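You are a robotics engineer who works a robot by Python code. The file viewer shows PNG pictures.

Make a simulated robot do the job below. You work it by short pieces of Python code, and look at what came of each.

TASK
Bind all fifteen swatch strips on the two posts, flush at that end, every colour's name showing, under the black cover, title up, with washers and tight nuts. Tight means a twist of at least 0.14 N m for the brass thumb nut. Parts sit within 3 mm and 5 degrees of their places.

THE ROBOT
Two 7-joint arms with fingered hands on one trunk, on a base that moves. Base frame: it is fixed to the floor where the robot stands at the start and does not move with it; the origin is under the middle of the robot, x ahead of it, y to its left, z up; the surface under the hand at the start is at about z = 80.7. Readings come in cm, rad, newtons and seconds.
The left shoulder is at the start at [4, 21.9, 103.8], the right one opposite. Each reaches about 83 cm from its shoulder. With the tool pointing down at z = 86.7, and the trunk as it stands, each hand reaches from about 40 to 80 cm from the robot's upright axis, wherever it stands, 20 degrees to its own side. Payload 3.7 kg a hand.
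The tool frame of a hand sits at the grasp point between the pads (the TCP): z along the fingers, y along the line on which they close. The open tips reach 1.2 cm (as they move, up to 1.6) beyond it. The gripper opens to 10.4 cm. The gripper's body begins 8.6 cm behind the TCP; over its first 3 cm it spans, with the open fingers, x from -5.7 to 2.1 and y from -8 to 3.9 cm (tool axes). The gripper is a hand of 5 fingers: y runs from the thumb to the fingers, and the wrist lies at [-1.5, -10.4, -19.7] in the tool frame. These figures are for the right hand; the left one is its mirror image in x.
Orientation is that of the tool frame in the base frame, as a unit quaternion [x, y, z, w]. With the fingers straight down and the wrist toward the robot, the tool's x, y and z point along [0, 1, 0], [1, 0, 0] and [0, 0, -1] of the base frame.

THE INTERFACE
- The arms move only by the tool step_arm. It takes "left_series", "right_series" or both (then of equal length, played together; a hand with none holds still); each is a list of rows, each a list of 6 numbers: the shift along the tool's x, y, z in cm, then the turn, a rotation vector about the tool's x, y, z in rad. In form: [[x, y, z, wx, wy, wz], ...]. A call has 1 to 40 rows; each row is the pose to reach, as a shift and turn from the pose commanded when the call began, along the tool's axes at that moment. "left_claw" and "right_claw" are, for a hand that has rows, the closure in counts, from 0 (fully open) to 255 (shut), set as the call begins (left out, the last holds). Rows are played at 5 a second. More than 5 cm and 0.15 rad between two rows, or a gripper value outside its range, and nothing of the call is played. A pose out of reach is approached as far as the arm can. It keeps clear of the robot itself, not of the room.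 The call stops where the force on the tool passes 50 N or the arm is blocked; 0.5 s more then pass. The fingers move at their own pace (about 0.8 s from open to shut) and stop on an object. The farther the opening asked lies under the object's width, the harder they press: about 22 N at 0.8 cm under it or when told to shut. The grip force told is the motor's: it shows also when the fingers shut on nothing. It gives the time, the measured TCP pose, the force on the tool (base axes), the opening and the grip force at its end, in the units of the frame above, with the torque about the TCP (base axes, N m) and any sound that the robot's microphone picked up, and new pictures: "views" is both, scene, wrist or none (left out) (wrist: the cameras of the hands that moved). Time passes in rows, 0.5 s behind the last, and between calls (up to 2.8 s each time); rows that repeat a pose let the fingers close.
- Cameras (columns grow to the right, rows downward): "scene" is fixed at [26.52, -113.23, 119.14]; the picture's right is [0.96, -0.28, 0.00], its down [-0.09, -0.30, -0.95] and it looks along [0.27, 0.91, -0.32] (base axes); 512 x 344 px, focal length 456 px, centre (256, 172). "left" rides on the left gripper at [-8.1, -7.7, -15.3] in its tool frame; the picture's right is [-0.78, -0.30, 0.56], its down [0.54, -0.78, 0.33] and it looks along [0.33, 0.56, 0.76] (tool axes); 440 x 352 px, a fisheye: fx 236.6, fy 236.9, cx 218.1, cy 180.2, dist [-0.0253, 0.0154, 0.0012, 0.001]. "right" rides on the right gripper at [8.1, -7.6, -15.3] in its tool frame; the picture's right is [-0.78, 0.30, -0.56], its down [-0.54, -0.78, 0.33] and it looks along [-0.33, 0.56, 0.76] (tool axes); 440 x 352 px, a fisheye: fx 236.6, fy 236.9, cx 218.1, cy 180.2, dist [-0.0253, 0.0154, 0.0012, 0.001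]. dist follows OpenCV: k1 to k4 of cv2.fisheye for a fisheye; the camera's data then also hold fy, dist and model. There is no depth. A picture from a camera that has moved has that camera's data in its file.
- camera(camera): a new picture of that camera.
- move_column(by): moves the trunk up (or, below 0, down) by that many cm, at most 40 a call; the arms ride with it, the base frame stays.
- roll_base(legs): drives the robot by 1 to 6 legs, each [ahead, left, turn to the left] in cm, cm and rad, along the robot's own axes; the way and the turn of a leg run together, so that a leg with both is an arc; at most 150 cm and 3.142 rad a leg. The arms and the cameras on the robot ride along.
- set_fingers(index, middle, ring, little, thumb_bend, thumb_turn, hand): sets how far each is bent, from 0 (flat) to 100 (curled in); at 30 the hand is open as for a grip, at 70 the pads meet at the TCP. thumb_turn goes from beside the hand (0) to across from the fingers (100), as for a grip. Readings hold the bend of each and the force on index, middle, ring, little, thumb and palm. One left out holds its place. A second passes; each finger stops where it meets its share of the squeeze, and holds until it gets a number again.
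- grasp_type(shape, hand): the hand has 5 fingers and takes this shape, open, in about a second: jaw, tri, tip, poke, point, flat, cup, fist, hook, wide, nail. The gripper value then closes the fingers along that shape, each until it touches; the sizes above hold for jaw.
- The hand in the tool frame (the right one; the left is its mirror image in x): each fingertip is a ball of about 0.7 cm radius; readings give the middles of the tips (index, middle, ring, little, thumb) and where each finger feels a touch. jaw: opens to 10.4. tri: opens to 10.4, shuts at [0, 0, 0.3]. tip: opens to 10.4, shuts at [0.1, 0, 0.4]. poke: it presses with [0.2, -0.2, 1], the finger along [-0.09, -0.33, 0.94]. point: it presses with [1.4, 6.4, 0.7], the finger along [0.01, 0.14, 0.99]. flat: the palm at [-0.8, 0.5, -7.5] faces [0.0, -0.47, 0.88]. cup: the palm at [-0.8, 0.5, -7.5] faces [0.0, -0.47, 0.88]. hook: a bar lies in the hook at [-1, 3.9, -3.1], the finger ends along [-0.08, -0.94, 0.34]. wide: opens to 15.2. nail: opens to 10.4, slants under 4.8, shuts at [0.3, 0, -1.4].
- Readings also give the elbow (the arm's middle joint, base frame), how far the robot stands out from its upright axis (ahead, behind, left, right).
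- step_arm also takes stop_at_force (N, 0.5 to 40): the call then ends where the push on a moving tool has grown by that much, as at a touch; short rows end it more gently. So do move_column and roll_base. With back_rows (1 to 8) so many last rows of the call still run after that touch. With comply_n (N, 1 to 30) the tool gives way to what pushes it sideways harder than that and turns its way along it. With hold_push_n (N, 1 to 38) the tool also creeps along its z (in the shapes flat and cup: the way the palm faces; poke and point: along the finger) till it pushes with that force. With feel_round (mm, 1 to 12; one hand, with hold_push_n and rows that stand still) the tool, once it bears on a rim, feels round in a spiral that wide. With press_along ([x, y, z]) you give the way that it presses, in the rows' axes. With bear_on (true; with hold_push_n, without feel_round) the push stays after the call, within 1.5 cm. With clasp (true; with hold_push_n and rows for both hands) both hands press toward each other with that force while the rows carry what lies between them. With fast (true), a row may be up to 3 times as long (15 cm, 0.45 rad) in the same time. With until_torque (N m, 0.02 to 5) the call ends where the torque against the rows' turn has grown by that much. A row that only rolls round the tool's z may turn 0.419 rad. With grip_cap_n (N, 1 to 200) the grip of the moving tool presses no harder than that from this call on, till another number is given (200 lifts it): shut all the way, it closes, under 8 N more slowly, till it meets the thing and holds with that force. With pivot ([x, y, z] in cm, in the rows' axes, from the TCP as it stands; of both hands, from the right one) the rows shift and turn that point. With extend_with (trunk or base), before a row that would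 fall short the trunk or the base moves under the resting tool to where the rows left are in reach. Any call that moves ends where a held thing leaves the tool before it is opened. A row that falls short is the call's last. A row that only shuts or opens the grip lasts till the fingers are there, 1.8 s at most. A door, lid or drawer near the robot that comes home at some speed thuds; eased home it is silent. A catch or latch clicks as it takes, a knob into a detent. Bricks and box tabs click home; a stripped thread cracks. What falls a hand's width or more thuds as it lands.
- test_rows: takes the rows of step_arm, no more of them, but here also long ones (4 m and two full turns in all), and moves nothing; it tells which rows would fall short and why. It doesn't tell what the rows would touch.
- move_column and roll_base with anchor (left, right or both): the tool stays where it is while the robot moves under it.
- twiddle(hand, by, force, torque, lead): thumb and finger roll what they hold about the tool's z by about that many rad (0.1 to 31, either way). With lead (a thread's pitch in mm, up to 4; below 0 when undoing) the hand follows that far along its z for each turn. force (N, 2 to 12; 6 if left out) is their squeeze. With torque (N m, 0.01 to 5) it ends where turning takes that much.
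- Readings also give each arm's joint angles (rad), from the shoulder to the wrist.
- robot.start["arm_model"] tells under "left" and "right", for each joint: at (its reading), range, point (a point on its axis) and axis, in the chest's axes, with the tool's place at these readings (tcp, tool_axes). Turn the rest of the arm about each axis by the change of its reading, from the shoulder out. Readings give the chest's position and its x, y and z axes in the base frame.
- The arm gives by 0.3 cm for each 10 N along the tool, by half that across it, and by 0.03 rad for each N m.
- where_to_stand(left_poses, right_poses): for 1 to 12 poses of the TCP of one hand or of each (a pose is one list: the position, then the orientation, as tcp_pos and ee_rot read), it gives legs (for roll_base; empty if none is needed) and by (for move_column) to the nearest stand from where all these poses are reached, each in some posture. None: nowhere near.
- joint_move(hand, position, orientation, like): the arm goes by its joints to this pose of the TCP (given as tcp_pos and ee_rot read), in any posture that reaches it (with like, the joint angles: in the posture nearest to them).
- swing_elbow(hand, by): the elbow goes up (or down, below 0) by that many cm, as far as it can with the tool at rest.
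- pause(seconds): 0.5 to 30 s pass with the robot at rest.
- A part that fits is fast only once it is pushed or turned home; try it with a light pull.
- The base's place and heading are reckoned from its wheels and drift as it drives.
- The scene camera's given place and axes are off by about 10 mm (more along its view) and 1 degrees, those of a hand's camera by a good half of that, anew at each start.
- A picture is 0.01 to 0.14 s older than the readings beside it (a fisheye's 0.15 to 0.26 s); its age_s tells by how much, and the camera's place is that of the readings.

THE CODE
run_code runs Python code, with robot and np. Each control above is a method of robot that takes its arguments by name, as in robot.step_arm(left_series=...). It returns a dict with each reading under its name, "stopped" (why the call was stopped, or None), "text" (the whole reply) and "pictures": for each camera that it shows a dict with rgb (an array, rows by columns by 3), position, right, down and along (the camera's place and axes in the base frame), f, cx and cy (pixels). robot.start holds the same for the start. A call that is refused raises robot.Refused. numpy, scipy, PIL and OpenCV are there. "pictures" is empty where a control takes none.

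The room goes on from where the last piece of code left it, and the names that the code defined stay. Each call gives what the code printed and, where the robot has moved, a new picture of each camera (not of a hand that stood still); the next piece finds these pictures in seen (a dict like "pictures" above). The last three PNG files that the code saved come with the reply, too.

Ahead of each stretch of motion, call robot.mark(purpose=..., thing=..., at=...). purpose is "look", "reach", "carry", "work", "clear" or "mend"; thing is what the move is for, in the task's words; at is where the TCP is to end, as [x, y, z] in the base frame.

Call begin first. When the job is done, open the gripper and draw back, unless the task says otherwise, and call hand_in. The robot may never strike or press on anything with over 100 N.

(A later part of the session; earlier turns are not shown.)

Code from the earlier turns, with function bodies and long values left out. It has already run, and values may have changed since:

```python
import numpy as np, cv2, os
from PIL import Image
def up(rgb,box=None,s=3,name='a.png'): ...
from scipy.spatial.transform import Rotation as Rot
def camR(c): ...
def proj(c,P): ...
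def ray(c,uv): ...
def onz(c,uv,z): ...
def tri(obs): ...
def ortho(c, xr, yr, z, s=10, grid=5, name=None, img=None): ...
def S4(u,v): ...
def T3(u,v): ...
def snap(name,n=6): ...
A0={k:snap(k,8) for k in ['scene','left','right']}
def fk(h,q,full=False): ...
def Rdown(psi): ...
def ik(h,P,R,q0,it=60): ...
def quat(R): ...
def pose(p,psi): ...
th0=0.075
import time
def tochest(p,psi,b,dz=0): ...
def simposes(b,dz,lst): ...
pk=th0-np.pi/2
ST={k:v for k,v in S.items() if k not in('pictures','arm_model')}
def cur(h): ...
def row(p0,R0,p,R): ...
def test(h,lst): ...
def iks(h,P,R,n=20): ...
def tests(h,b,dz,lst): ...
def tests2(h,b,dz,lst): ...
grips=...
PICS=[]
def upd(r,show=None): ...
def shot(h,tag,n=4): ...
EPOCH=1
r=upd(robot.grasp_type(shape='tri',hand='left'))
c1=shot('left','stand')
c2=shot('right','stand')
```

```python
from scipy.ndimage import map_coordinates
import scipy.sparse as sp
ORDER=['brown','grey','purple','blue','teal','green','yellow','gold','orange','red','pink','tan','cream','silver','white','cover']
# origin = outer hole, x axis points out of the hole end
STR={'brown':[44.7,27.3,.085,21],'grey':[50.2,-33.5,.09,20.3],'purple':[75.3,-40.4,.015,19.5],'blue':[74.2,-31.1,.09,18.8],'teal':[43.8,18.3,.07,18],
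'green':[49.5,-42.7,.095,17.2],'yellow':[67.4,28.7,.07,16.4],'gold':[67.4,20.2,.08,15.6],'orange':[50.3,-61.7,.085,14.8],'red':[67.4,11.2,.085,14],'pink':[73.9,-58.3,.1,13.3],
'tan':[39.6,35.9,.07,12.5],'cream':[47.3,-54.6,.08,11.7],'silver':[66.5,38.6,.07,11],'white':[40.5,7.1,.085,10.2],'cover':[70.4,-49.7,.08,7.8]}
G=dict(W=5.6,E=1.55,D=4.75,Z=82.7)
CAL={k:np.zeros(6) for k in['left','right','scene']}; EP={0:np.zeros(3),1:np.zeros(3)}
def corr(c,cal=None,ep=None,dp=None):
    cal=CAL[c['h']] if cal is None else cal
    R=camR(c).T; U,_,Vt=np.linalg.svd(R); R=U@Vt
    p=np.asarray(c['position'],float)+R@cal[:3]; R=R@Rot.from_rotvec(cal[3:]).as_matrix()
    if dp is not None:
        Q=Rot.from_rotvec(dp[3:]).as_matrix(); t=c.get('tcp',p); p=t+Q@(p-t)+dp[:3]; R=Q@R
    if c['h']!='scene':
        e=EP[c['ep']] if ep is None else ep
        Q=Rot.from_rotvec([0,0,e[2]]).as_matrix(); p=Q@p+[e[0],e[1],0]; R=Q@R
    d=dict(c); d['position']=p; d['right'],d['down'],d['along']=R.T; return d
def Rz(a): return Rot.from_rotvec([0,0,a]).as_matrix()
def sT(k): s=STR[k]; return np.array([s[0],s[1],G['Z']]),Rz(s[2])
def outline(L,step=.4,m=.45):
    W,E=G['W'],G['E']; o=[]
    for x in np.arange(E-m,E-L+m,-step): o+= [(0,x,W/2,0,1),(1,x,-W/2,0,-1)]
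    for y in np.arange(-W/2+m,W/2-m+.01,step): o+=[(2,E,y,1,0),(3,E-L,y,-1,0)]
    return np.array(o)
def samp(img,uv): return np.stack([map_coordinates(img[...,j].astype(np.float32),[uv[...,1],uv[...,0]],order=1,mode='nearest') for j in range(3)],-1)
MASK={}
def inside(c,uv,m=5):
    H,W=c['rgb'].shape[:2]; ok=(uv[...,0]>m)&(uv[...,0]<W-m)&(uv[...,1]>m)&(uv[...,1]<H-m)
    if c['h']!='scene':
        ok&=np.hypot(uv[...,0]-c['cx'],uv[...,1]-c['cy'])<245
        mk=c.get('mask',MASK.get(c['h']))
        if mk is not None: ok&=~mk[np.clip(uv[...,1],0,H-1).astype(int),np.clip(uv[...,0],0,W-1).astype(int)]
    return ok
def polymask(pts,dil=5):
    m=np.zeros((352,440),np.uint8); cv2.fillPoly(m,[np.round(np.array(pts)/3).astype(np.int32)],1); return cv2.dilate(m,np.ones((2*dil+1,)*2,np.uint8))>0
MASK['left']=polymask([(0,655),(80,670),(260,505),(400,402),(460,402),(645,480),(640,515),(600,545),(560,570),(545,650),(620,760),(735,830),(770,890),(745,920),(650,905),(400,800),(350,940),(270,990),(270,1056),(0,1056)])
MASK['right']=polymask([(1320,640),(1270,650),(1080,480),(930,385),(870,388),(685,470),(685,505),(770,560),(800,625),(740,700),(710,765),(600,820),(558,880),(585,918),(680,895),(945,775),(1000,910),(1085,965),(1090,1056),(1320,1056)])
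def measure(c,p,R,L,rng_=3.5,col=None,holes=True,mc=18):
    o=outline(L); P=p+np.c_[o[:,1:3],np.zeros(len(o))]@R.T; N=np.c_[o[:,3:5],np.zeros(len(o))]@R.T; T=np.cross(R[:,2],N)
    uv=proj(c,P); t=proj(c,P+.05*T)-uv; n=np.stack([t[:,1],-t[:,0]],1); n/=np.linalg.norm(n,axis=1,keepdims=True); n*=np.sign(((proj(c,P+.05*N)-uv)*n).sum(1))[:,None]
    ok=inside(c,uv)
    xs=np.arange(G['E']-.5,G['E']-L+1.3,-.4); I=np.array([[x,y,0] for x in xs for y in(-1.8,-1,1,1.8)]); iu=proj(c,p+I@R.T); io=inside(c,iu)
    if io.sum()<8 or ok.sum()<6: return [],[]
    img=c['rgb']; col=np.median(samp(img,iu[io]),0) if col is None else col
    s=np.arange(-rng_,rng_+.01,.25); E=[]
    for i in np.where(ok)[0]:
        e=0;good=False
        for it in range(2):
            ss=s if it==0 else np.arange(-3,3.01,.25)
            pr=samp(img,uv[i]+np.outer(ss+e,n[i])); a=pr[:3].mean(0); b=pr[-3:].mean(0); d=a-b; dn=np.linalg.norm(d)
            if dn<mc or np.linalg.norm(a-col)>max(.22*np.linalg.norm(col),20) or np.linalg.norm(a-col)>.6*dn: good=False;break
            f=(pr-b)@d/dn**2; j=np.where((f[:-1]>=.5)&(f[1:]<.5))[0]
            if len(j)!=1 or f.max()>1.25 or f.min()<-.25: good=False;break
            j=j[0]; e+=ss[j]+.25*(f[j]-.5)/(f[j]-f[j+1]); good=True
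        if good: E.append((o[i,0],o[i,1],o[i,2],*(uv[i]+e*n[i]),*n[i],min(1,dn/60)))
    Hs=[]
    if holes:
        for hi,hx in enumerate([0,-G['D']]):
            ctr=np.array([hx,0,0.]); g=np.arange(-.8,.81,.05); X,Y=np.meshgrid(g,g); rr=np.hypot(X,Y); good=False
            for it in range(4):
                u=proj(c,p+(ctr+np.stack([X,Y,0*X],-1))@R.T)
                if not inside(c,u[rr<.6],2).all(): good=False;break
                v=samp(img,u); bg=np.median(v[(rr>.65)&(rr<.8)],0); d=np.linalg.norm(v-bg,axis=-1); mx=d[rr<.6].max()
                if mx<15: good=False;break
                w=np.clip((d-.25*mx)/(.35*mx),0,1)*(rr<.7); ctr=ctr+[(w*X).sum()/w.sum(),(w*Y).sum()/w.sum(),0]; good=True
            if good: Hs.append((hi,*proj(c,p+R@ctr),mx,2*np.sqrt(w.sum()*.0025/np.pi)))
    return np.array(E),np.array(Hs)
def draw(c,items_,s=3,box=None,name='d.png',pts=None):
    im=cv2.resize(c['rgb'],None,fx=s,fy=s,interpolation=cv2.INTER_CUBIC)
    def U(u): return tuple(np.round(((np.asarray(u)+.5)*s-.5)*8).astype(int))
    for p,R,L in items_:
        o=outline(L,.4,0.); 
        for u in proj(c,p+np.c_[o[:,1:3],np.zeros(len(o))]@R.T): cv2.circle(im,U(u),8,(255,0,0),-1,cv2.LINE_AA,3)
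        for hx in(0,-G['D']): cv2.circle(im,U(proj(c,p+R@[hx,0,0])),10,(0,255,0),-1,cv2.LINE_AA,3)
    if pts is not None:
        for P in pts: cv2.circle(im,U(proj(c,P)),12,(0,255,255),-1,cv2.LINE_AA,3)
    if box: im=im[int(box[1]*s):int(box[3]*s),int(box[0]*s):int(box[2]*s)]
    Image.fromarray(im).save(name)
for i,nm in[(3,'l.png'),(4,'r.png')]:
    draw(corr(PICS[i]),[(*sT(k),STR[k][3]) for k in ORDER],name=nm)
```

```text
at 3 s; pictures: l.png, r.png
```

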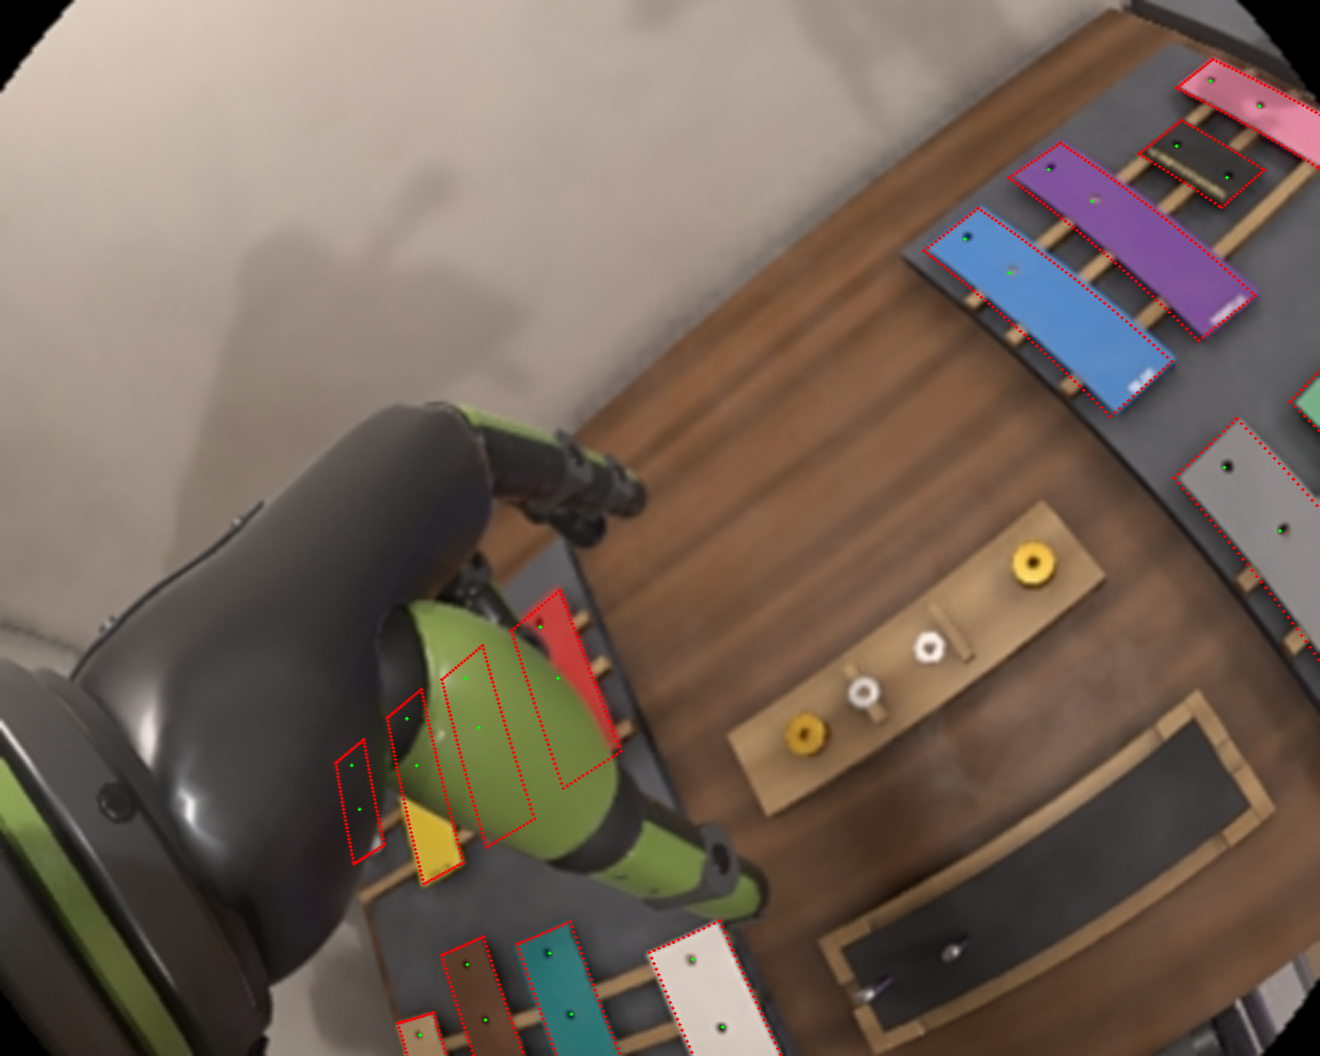

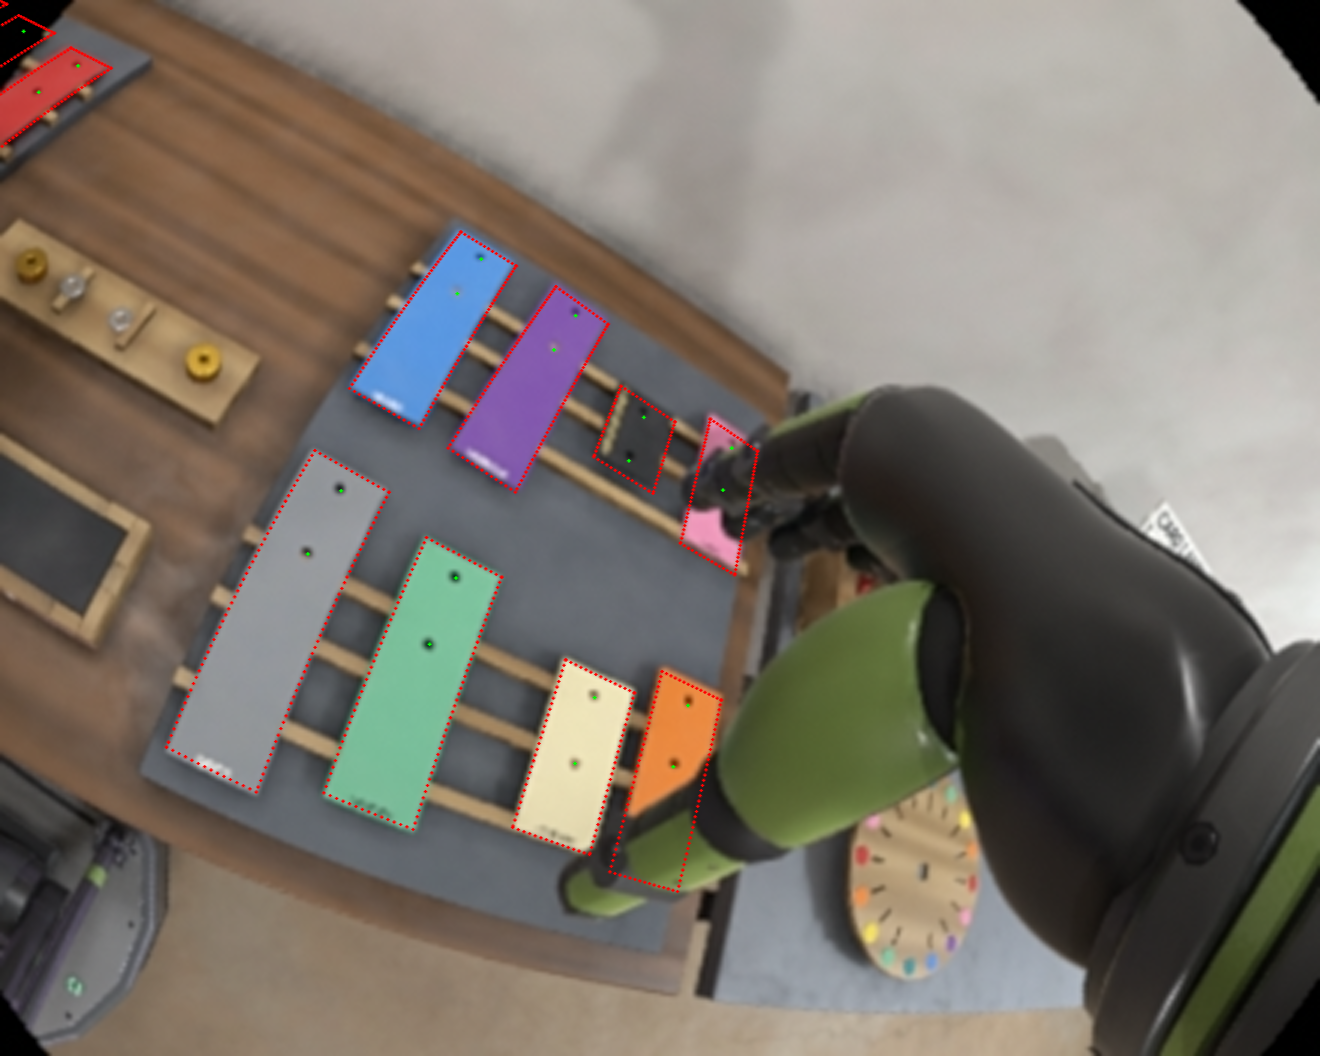

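```python
GONE={}   # strip -> index of first picture in which it no longer lies on the rack
PTS={}; POBS=[]  # named points, observations (name,pic,u,v,sigma)
BIAS={'left':0.,'right':0.,'scene':0.}; DP={}
MEAS={}
def remeasure(idx):
    for i in idx:
        c=PICS[i]; cc=corr(c,dp=DP.get(i)); M={}
        for k in ORDER:
            if i>=GONE.get(k,1e9) or k in c.get('skip',[]): continue
            p,R=sT(k)
            if ((p-cc['position'])@cc['along'])<3: continue
            if c['h']=='scene' and p[1]>0: E,H=measure(cc,p,R,STR[k][3],2.5,holes=False)
            else: E,H=measure(cc,p,R,STR[k][3],3.5)
            if len(E)>=8: M[k]=(E,H)
        MEAS[i]=M
def eres(cc,p,R,L,E,H,b):
    x=np.where(E[:,0]==2,G['E'],np.where(E[:,0]==3,G['E']-L,E[:,1])); y=np.where(E[:,0]==0,G['W']/2,np.where(E[:,0]==1,-G['W']/2,E[:,2]))
    r=(((proj(cc,p+np.c_[x,y,0*x]@R.T)-E[:,3:5])*E[:,5:7]).sum(1)+b)*E[:,7]/.5
    if len(H): r=np.r_[r,((proj(cc,p+np.outer(-H[:,0]*G['D'],R[:,0]))-H[:,1:3])/.25).ravel()]
    return r
def BA(idx,its=6,verbose=True):
    cams=['left','right','scene']; eps=[e for e in EP if e!=1]; pn=list(PTS); hp=[i for i in idx if PICS[i]['h']!='scene']
    x0=np.concatenate([*[CAL[k] for k in cams],[BIAS[k] for k in cams],[G[k] for k in 'WEDZ'],*[EP[e] for e in eps],*[STR[k] for k in ORDER],*[PTS[k] for k in pn],*[DP.get(i,np.zeros(6)) for i in hp]])
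    nG=len(x0)-6*len(hp)
    def setx(x):
        o=0
        for k in cams: CAL[k]=x[o:o+6].copy();o+=6
        for k in cams: BIAS[k]=x[o];o+=1
        for k in 'WEDZ': G[k]=x[o];o+=1
        for e in eps: EP[e]=x[o:o+3].copy();o+=3
        for k in ORDER: STR[k]=list(x[o:o+4]);o+=4
        for k in pn: PTS[k]=x[o:o+3].copy();o+=3
        for i in hp: DP[i]=x[o:o+6].copy();o+=6
    sig=np.concatenate([[.4]*3+[.01]*3,[.4]*3+[.01]*3,[1.]*3+[.02]*3,[.3]*3,[9]*4,*[[.5,.5,.01] for e in eps],[9]*64,[30]*(3*len(pn)),*[[.03]*3+[.0015]*3 for i in hp]])
    mu=x0.copy(); mu[:21]=0; mu[25:25+3*len(eps)]=0; mu[nG:]=0
    oS=25+3*len(eps); oP=oS+64
    def blocks(i):
        c=PICS[i]; cc=corr(c,dp=DP.get(i)); return c,cc
    def rb(i,k,cc):
        if k[0]=='@':
            return np.concatenate([(proj(cc,PTS[k[1:]])-[u,v])/s for n,j,u,v,s in POBS if j==i and n==k[1:]])
        return eres(cc,*sT(k),STR[k][3],*MEAS[i][k],BIAS[cc['h']])
    x=x0.copy()
    for it in range(its):
        Hs=np.diag(1/sig**2); g=(x-mu)/sig**2; stats={}
        for i in idx:
            setx(x); c,cc=blocks(i); ks=list(MEAS.get(i,{}))+sorted({'@'+n for n,j,*_ in POBS if j==i})
            if not ks: continue
            r0=[rb(i,k,cc) for k in ks]; off=np.cumsum([0]+[len(r) for r in r0]); r=np.concatenate(r0)
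            ci=cams.index(c['h']); cols=list(range(6*ci,6*ci+6))+[18+ci,21,22,23,24]
            if c['h']!='scene':
                cols+=list(range(nG+6*hp.index(i),nG+6*hp.index(i)+6))
                if c['ep']!=1: cols+=list(range(25+3*eps.index(c['ep']),28+3*eps.index(c['ep'])))
            J=np.zeros((len(r),len(x)))
            for j in cols:
                y=x.copy();y[j]+=1e-5;setx(y); c2=blocks(i)[1]; J[:,j]=(np.concatenate([rb(i,k,c2) for k in ks])-r)/1e-5
            for a,k in enumerate(ks):
                cs=range(oP+3*pn.index(k[1:]),oP+3*pn.index(k[1:])+3) if k[0]=='@' else range(oS+4*ORDER.index(k),oS+4*ORDER.index(k)+4)
                for j in cs:
                    y=x.copy();y[j]+=1e-5;setx(y); J[off[a]:off[a+1],j]=(rb(i,k,cc)-r0[a])/1e-5
            w=1/(1+(r/1.2)**2); Hs+=(J*w[:,None]).T@J; g+=J.T@(w*r); stats[i]=(len(r),round(float(np.median(np.abs(r))),2))
        x=x-np.linalg.solve(Hs,g)
    setx(x); sd=np.sqrt(np.diag(np.linalg.inv(Hs)))
    if verbose:
        print(stats)
        for a,k in enumerate(cams): print(k,np.round(CAL[k],4),'sd',np.round(sd[6*a:6*a+6],4),'bias',round(BIAS[k],2))
        print({k:round(v,3) for k,v in G.items()},np.round(sd[21:25],3),{e:np.round(v,4) for e,v in EP.items()})
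        for a,k in enumerate(pn): print(k,np.round(PTS[k],2),np.round(sd[oP+3*a:oP+3*a+3],2))
np.set_printoptions(suppress=True,linewidth=160)
idx=[0,1,2,3,4]
t=time.time()
for rep in range(3):
    remeasure(idx); BA(idx,4,rep==2)
for k in ORDER: print(k,np.round(STR[k],3))
print(time.time()-t)
```

```text
{0: (915, 0.27), 1: (493, 0.17), 2: (597, 0.17), 3: (535, 0.17), 4: (581, 0.17)}
left [-0.206   0.0868  0.0105 -0.0006  0.0013 -0.0028] sd [0.3071 0.2907 0.2904 0.0035 0.0026 0.0044] bias 0.18
right [ 0.1183  0.1564  0.1619 -0.0011 -0.0028  0.0063] sd [0.2763 0.2796 0.2744 0.0034 0.0025 0.0044] bias 0.17
scene [ 0.0115 -0.1923  0.2085 -0.0005 -0.0032 -0.0016] sd [0.5445 0.4038 0.8181 0.0006 0.0054 0.0018] bias 0.31
{'W': np.float64(5.558), 'E': np.float64(1.495), 'D': np.float64(4.782), 'Z': np.float64(82.966)} [0.061 0.022 0.052 0.488] {0: array([-0.0024,  0.0702, -0.0014]), 1: array([0., 0., 0.])}
brown [44.592 27.414  0.123 20.763]
grey [ 50.121 -33.506   0.098  20.337]
purple [ 75.391 -40.433   0.026  19.527]
blue [ 74.196 -31.126   0.099  18.75 ]
teal [43.694 18.544  0.095 17.568]
green [ 49.307 -42.694   0.099  17.169]
yellow [67.053 29.332  0.104 16.335]
gold [67.556 20.276  0.102 15.347]
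orange [ 50.307 -61.471   0.099  14.725]
red [67.658 11.274  0.093 13.934]
pink [ 74.028 -58.233   0.103  13.148]
tan [39.524 35.955  0.073 12.764]
cream [ 47.145 -54.439   0.089  11.608]
silver [66.422 39.021  0.107 11.036]
white [40.464  7.263  0.092  9.922]
cover [ 70.479 -49.561   0.099   7.983]
30.539449214935303
at 3 s; pictures: none, as the robot has not moved
```

```python
from scipy.ndimage import gaussian_filter1d
from scipy.spatial.transform import Slerp
def psi_of(R): return np.arctan2(R[1,1],R[0,1])
def shoulder(h):
    A=np.array(ST['chest axes']); return np.array(ST['chest position'])+np.array([3.95,22 if h=='left' else -21.8,0])@A
def WR(h): return np.array([1.5 if h=='left' else -1.5,-10.4,-19.7])
def asR(a): return Rdown(a) if np.isscalar(a) else np.asarray(a)
def seg(h,p0,R0,p1,R1,rmin=None,n=60):
    s=np.linspace(0,1,n); Rs=Slerp([0,1],Rot.from_matrix([R0,R1]))(s); P=p0+np.outer(s,p1-p0)
    if rmin:
        sh=shoulder(h); Wp=P+Rs.apply(WR(h)); d=np.linalg.norm(Wp-sh,axis=1); need=min(rmin,d[0]-.3,d[-1]-.3)
        if d.min()<need:
            u=Wp[d.argmin()]-sh; u[2]=0; u/=np.linalg.norm(u); u=u+[.5,0,0]; u/=np.linalg.norm(u)
            for a in np.arange(.5,25,.5):
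                B=np.outer(4*s*(1-s)*a,u)
                if np.linalg.norm(Wp+B-sh,axis=1).min()>=need: break
            P=P+B
    return P,Rs
def plan(h,wps,v=4.2,w=.135,smooth=1.2,acc=2.5,rmin=25.5,vend=None):
    p0,R0=cur(h); Ps=[];Vs=[];p,R=p0,R0
    for q,a in wps:
        q=np.array(q,float);a=asR(a); P,Rs=seg(h,p,R,q,a,rmin); Ps.append(P); Vs.append((Rot.from_matrix(R0).inv()*Rs).as_rotvec()); p,R=q,a
    X=np.c_[np.concatenate(Ps),np.concatenate(Vs)]
    d=np.maximum(np.linalg.norm(np.diff(X[:,:3],axis=0),axis=1),np.linalg.norm(np.diff(X[:,3:],axis=0),axis=1)*v/w)+1e-7
    s=np.r_[0,np.cumsum(d)]; N=max(int(s[-1]/.1),10); u=np.linspace(0,s[-1],N); X=np.stack([np.interp(u,s,X[:,j]) for j in range(6)],1)
    if smooth and len(wps)>1:
        k=min(N-1,int(4*smooth/.1)); Y=np.r_[2*X[0]-X[k:0:-1],X,2*X[-1]-X[-2:-k-2:-1]]; X=gaussian_filter1d(Y,min(smooth/.1,k/4),axis=0)[k:k+N]
    Ltot=s[-1]; n=1
    while True:
        t=np.arange(n)+.5; vel=v*np.minimum(1,np.minimum(t,n-t)/acc)
        if vel.sum()>=Ltot: break
        n+=1
    uu=np.cumsum(vel)/vel.sum()*Ltot; X=np.stack([np.interp(uu,u,X[:,j]) for j in range(6)],1)
    return [[float(x) for x in np.r_[R0.T@(x[:3]-p0),x[3:]]] for x in X]
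def brief(h,r=None):
    p,R=cur(h); rv=Rot.from_matrix(R@Rdown(psi_of(R)).T).as_rotvec()
    print(h,'t',ST['t'],'p',p,'psi %.4f'%psi_of(R),'tilt',np.round(rv[:2],3),'F',ST[h+'_force'],'gap',ST[h+'_finger_gap'],'grip',ST[h+'_grasp_force'],'q',np.round(ST[h+'_joint angles'],2),'chest z',ST['chest position'][2])
def go(h,wps,claw=None,check=True,hold=0,kw={},**k):
    rows=plan(h,wps,**k); rows+= [rows[-1]]*hold
    if check:
        t=robot.test_rows(**{h+'_series':rows})['text']
        if not t.startswith('every'): print('NOT MOVED:',t); raise RuntimeError('out of reach')
    a={h+'_series':rows}; a.update(kw)
    if claw is not None: a[h+'_claw']=int(claw)
    r=upd(robot.step_arm(**a)); brief(h)
    for key in r:
        if 'sound' in key or 'heard' in key: print(key,r[key])
    return r
ps=STR['brown'][2]-np.pi/2
robot.mark(purpose='reach',thing='brown swatch strip',at=[41.7,27.1,90])
r=go('left',[((43.5,17,97),ps*.75)])
c=shot('left','way'); draw(corr(c),[(*sT(k),STR[k][3]) for k in ORDER],name='l.png')
```

```text
left t 5.3 p [43.61 16.96 97.15] psi -1.0881 tilt [-0.001 -0.004] F [0.3, 0.2, 0.4] gap 10.18 grip 0.0 q [ 1.51  1.31 -1.04  2.    1.98 -1.39 -0.33] chest z 103.75
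at 5 s; pictures: scene, left, l.png
```

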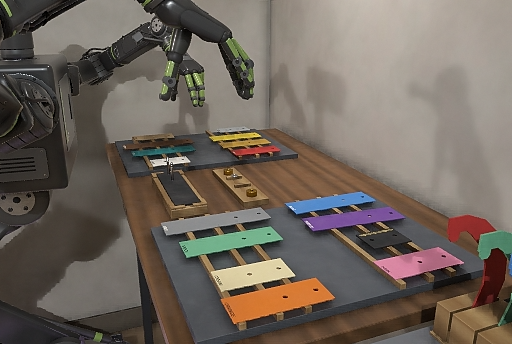

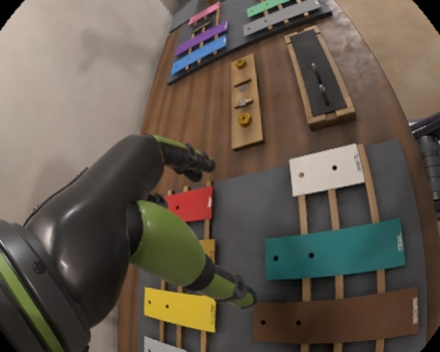

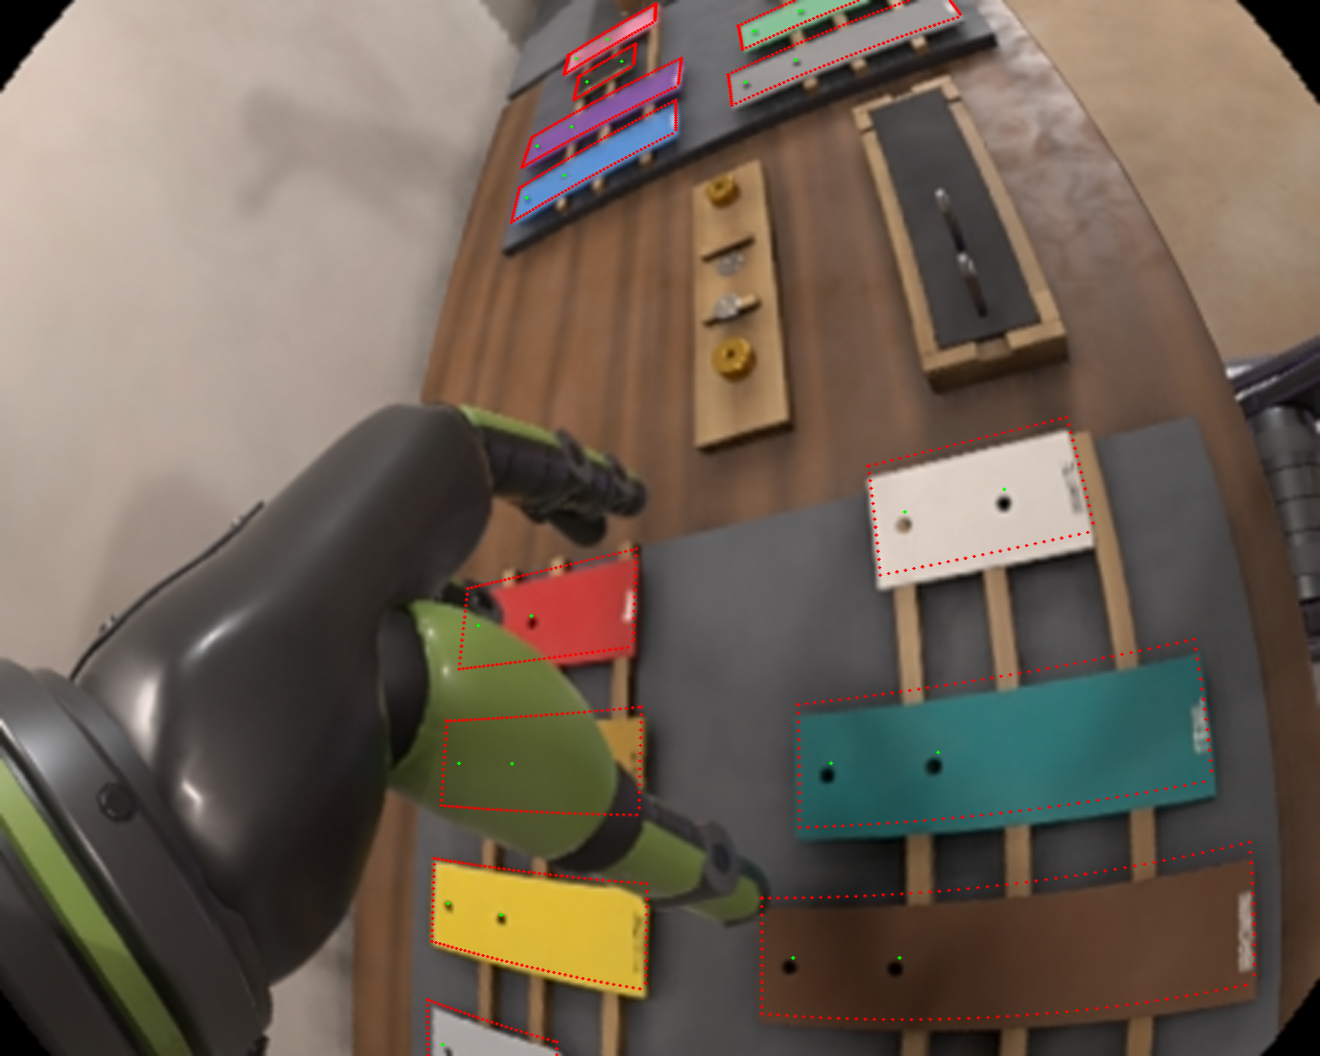

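```python
def remeasure(idx,rg=3.5):
    for i in idx:
        c=PICS[i]; cc=corr(c,dp=DP.get(i)); M={}
        for k in ORDER:
            if i>=GONE.get(k,1e9) or k in c.get('skip',[]): continue
            p,R=sT(k)
            if ((p-cc['position'])@cc['along'])<3: continue
            far=np.linalg.norm(p-cc['position'])>(110 if c['h']=='scene' else 65)
            E,H=measure(cc,p,R,STR[k][3],2.5,holes=False) if far else measure(cc,p,R,STR[k][3],rg)
            if len(E)>=8: M[k]=(E,H)
        MEAS[i]=M
idx=[0,1,2,3,4,6]
remeasure([6],8); BA(idx,8,True)
for rep in range(2):
    remeasure(idx); BA(idx,4,rep==1)
for k in ORDER: print(k,np.round(STR[k],3))
print({i:np.round(v,4) for i,v in DP.items()})
draw(corr(c,dp=DP[6]),[(*sT(k),STR[k][3]) for k in ORDER],name='l.png')
```

```text
{0: (915, 0.28), 1: (493, 0.17), 2: (597, 0.17), 3: (535, 0.16), 4: (581, 0.17), 6: (689, 0.2)}
left [-0.245  -0.0442  0.0792 -0.0002  0.0031 -0.001 ] sd [0.1955 0.165  0.2248 0.0023 0.0018 0.0031] bias 0.2
right [ 0.297   0.3718  0.1985 -0.0027 -0.0018  0.0084] sd [0.2418 0.2189 0.254  0.0026 0.002  0.0032] bias 0.2
scene [-0.024   0.2641 -0.9297 -0.0003 -0.0002 -0.0004] sd [0.4953 0.3063 0.4462 0.0005 0.0037 0.0013] bias 0.32
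{'W': np.float64(5.613), 'E': np.float64(1.505), 'D': np.float64(4.834), 'Z': np.float64(82.469)} [0.026 0.015 0.023 0.307] {0: array([-0.0134,  0.2393, -0.0024]), 1: array([0., 0., 0.])}
{0: (919, 0.28), 1: (506, 0.17), 2: (600, 0.16), 3: (546, 0.15), 4: (592, 0.17), 6: (784, 0.19)}
left [-0.2361 -0.0447  0.0742 -0.0002  0.003  -0.0007] sd [0.1956 0.1649 0.2249 0.0023 0.0017 0.0031] bias 0.2
right [ 0.3029  0.3681  0.2022 -0.0029 -0.0019  0.0085] sd [0.2419 0.2193 0.254  0.0026 0.002  0.0032] bias 0.2
scene [-0.0262  0.2711 -0.9196 -0.0003 -0.0002 -0.0002] sd [0.4952 0.3065 0.446  0.0005 0.0037 0.0013] bias 0.33
{'W': np.float64(5.611), 'E': np.float64(1.501), 'D': np.float64(4.834), 'Z': np.float64(82.472)} [0.026 0.014 0.023 0.307] {0: array([-0.0087,  0.2436, -0.0024]), 1: array([0., 0., 0.])}
brown [44.923 27.887  0.114 21.316]
grey [ 50.274 -33.793   0.095  20.573]
purple [ 75.828 -40.892   0.023  19.762]
blue [ 74.638 -31.468   0.095  18.96 ]
teal [44.006 18.949  0.091 18.081]
green [ 49.41  -43.091   0.096  17.36 ]
yellow [67.588 29.577  0.088 16.452]
gold [68.098 20.57   0.096 15.506]
orange [ 50.365 -62.094   0.096  14.886]
red [68.17  11.456  0.089 14.092]
pink [ 74.372 -58.904   0.099  13.292]
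tan [39.835 36.575  0.066 12.943]
cream [ 47.19  -54.968   0.087  11.727]
silver [66.466 39.621  0.094 10.599]
white [40.671  7.552  0.089 10.019]
cover [ 70.805 -50.106   0.099   8.778]
{1: array([-0.0046, -0.0217, -0.0703, -0.0011,  0.0009, -0.0009]), 2: array([0.0046, 0.0226, 0.0022, 0.0008, 0.0005, 0.0009]), 3: array([ 0.0076,  0.0239,  0.0459,  0.0005, -0.0004, -0.0017]), 4: array([-0.0051, -0.0254, -0.0028, -0.0006, -0.0005, -0.001 ]), 6: array([-0.0022,  0.0014,  0.025 , -0.0002, -0.0007,  0.0026])}
at 5 s; pictures: l.png
```

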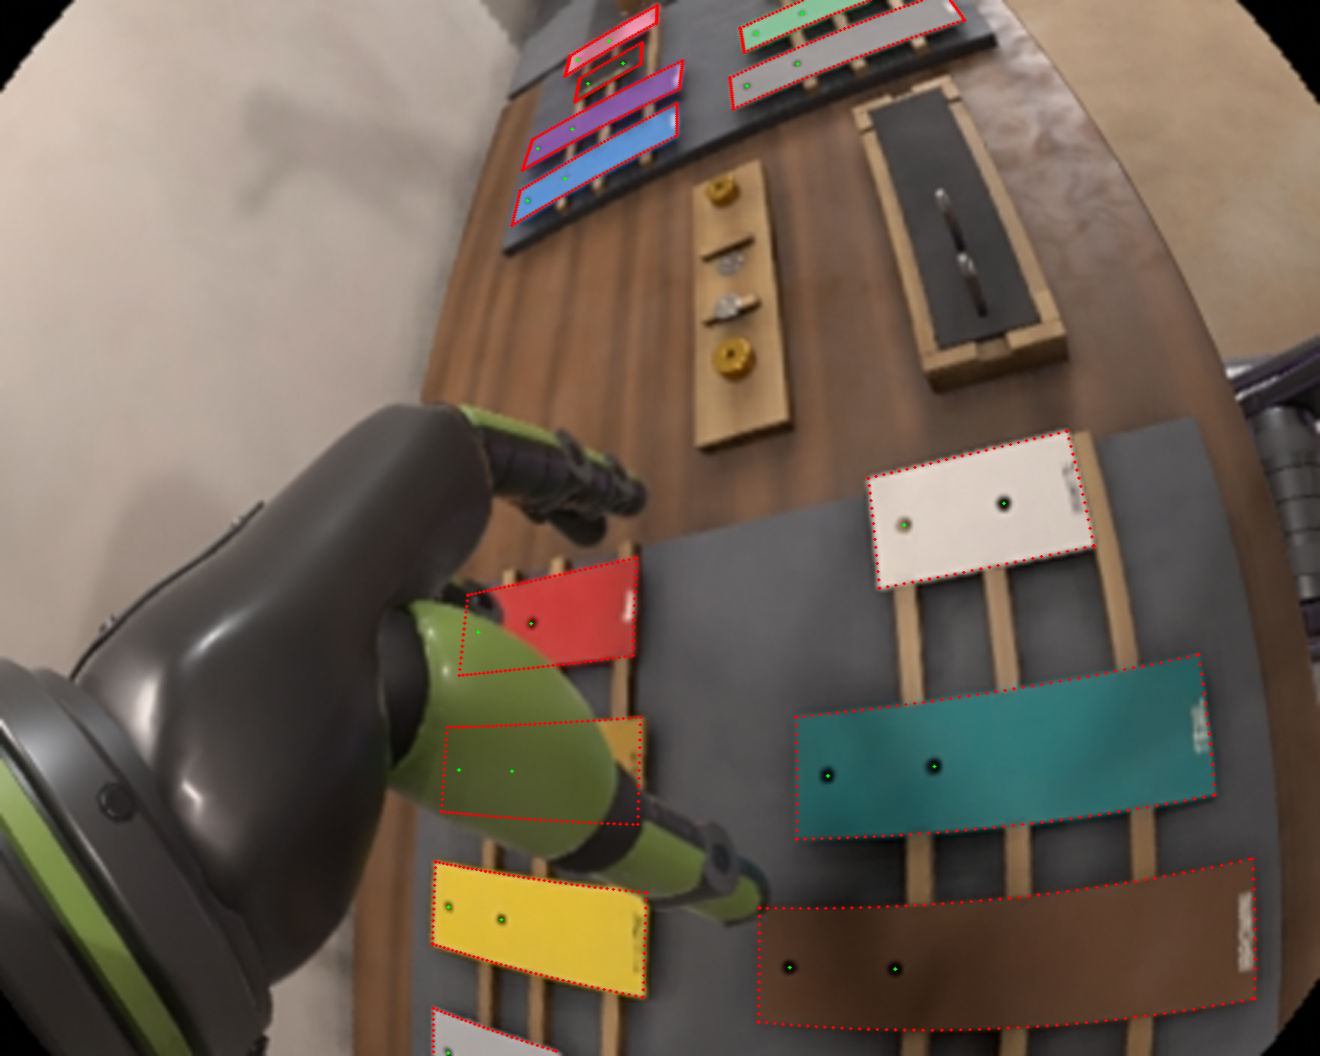

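```python
def gp(k,d,z):
    p,R=sT(k); q=p+R@[d,0,0]; return (q[0],q[1],z),STR[k][2]-np.pi/2
r=go('left',[gp('brown',-2.4,87)],claw=66)
print(ST['left_fingertips'],ST['left_bend'])
c=shot('left','hover'); draw(corr(c),[(*sT(k),STR[k][3]) for k in ORDER],name='l.png',pts=[cur('left')[0]+cur('left')[1]@t for t in c['tips']])
```

```text
left t 7.4 p [42.48 27.69 87.05] psi -1.4547 tilt [0.002 0.   ] F [-0.3, -0.5, 0.0] gap 7.59 grip 0.1 q [ 1.24  1.46 -1.11  1.75  2.15 -1.45 -1.18] chest z 103.75
[[-1.0, 4.65, 0.38], [0.88, 4.48, 0.41], [2.55, -0.66, -5.57], [3.59, -0.79, -6.17], [0.04, -4.65, 0.3]] [40.0, 41.0, 95.0, 96.0, 41.0, 99.0]
at 7 s; pictures: scene, left, l.png
```

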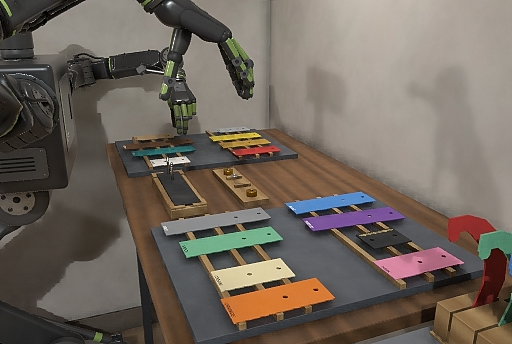

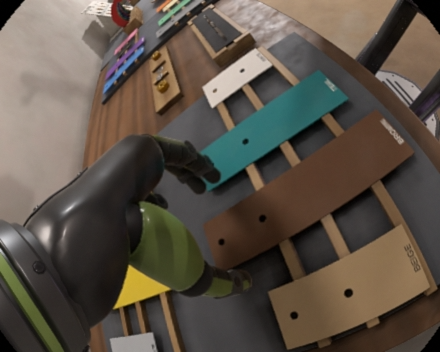

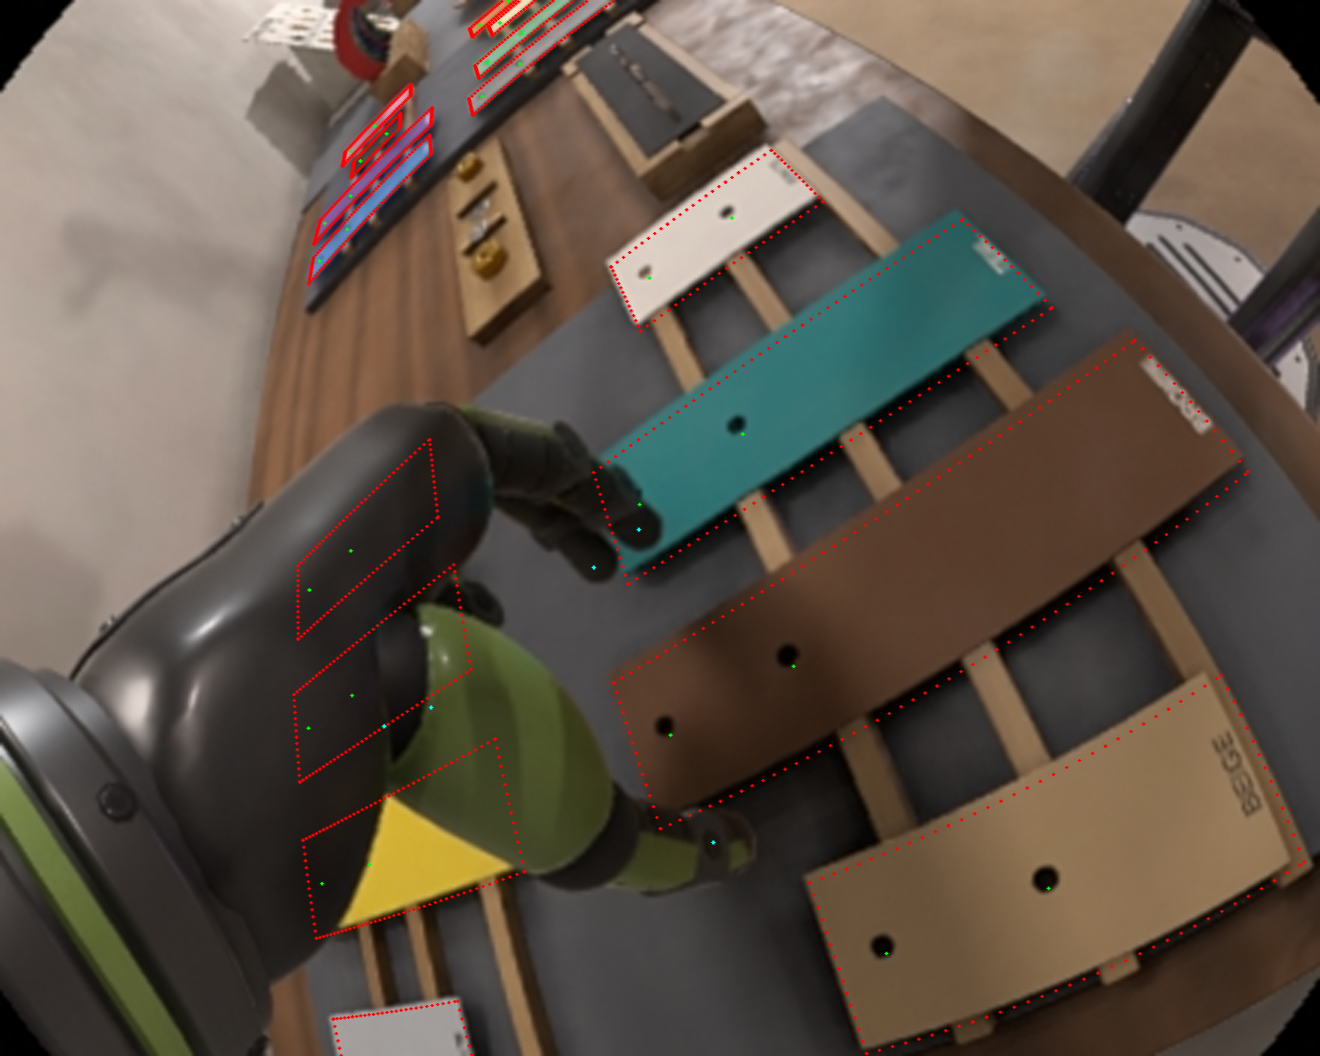

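```python
ML={'open':MASK['left'],'pre':polymask([(0,655),(80,670),(260,505),(400,402),(460,402),(570,422),(660,510),(655,545),(600,585),(530,640),(600,740),(615,785),(665,812),(740,812),(758,860),(720,885),(645,895),(550,890),(500,860),(390,800),(340,930),(270,990),(270,1056),(0,1056)],4)}
c['mask']=ML['pre']; c['skip']=['grey','green','cream','orange','blue','purple','pink','cover']
idx=[0,1,2,3,4,6,7]
remeasure([7],8); BA(idx,8,True)
for rep in range(2):
    remeasure(idx); BA(idx,3,rep==1)
for k in ORDER: print(k,np.round(STR[k],3))
print({i:np.round(v,4) for i,v in DP.items()})
print({k:v[1] for k,v in MEAS[7].items()})
cc=corr(c,dp=DP[7])
draw(cc,[(*sT(k),STR[k][3]) for k in ORDER],name='l.png',pts=[cur('left')[0]+cur('left')[1]@t for t in c['tips']])
ortho(cc,(22,50),(2,42),G['Z'],s=35,grid=2,name='o.png');
```

```text
{0: (919, 0.29), 1: (506, 0.17), 2: (600, 0.16), 3: (546, 0.15), 4: (592, 0.17), 6: (784, 0.21), 7: (238, 0.2)}
left [-0.3823 -0.3221  0.3153 -0.0035  0.0004 -0.0055] sd [0.1756 0.1542 0.2147 0.0021 0.0016 0.0027] bias 0.2
right [ 0.2957 -0.2398  0.5022  0.001  -0.004   0.0032] sd [0.2216 0.1645 0.2459 0.0024 0.0019 0.0029] bias 0.2
scene [ 0.882  -0.2132  0.3792 -0.0005 -0.0073 -0.0025] sd [0.4457 0.2791 0.2791 0.0004 0.0033 0.0011] bias 0.33
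{'W': np.float64(5.547), 'E': np.float64(1.484), 'D': np.float64(4.771), 'Z': np.float64(82.92)} [0.018 0.012 0.016 0.284] {0: array([-0.0318,  0.1014, -0.0018]), 1: array([0., 0., 0.])}
{0: (910, 0.29), 1: (504, 0.16), 2: (595, 0.17), 3: (544, 0.15), 4: (594, 0.17), 6: (782, 0.2), 7: (328, 0.18)}
left [-0.3819 -0.3388  0.3166 -0.0034 -0.0002 -0.0059] sd [0.175  0.1538 0.2146 0.0021 0.0015 0.0027] bias 0.2
right [ 0.301  -0.2694  0.5158  0.0015 -0.004   0.0029] sd [0.2208 0.1631 0.246  0.0024 0.0019 0.0029] bias 0.2
scene [ 0.9457 -0.2529  0.3999 -0.0006 -0.0077 -0.0028] sd [0.4445 0.2782 0.2759 0.0004 0.0033 0.0011] bias 0.33
{'W': np.float64(5.543), 'E': np.float64(1.484), 'D': np.float64(4.77), 'Z': np.float64(82.945)} [0.017 0.012 0.016 0.283] {0: array([-0.04  ,  0.0826, -0.0016]), 1: array([0., 0., 0.])}
brown [44.923 27.418  0.122 21.035]
grey [ 50.699 -33.449   0.102  20.327]
purple [ 76.002 -40.27    0.03   19.519]
blue [ 74.759 -30.967   0.103  18.737]
teal [44.091 18.589  0.099 17.844]
green [ 49.917 -42.642   0.103  17.147]
yellow [67.263 29.264  0.097 16.219]
gold [67.877 20.4    0.105 15.312]
orange [ 51.011 -61.416   0.104  14.711]
red [68.027 11.396  0.098 13.931]
pink [ 74.717 -58.074   0.107  13.135]
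tan [39.849 35.97   0.075 12.746]
cream [ 47.816 -54.397   0.093  11.595]
silver [66.086 39.174  0.099 10.682]
white [40.883  7.318  0.097  9.875]
cover [ 71.123 -49.431   0.105   9.446]
{1: array([-0.0048, -0.0188, -0.0787, -0.0017,  0.0011, -0.0007]), 2: array([0.0047, 0.0191, 0.0002, 0.0007, 0.0006, 0.0006]), 3: array([-0.0051,  0.0459,  0.0437, -0.0001,  0.0003, -0.0006]), 4: array([-0.0014, -0.0206, -0.0009, -0.0005, -0.0005, -0.0006]), 6: array([-0.0117, -0.0845,  0.0817, -0.0003, -0.0001,  0.0037]), 7: array([ 0.0175,  0.0587, -0.046 , -0.0008, -0.0018, -0.0023])}
{'brown': array([[  0.        , 221.23961219, 241.6971507 , 100.60364532,   0.71368515],
       [  1.        , 262.03120719, 218.05371021,  74.19216156,   0.70555633]]), 'teal': array([[  1.        , 245.03278711, 141.12002404, 152.26965332,   0.71778297]]), 'yellow': array([], dtype=float64), 'tan': array([[  0.        , 293.66765092, 314.9969872 , 139.92262268,   0.67965573],
       [  1.        , 348.00755159, 292.63572936, 190.83024597,   0.70571119]]), 'silver': array([], dtype=float64), 'white': array([[  0.        , 214.43300735,  90.22819623, 198.55270386,   0.75161034],
       [  1.        , 241.78347906,  70.18932803, 272.4598999 ,   0.70665205]])}
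at 7 s; pictures: l.png, o.png
```

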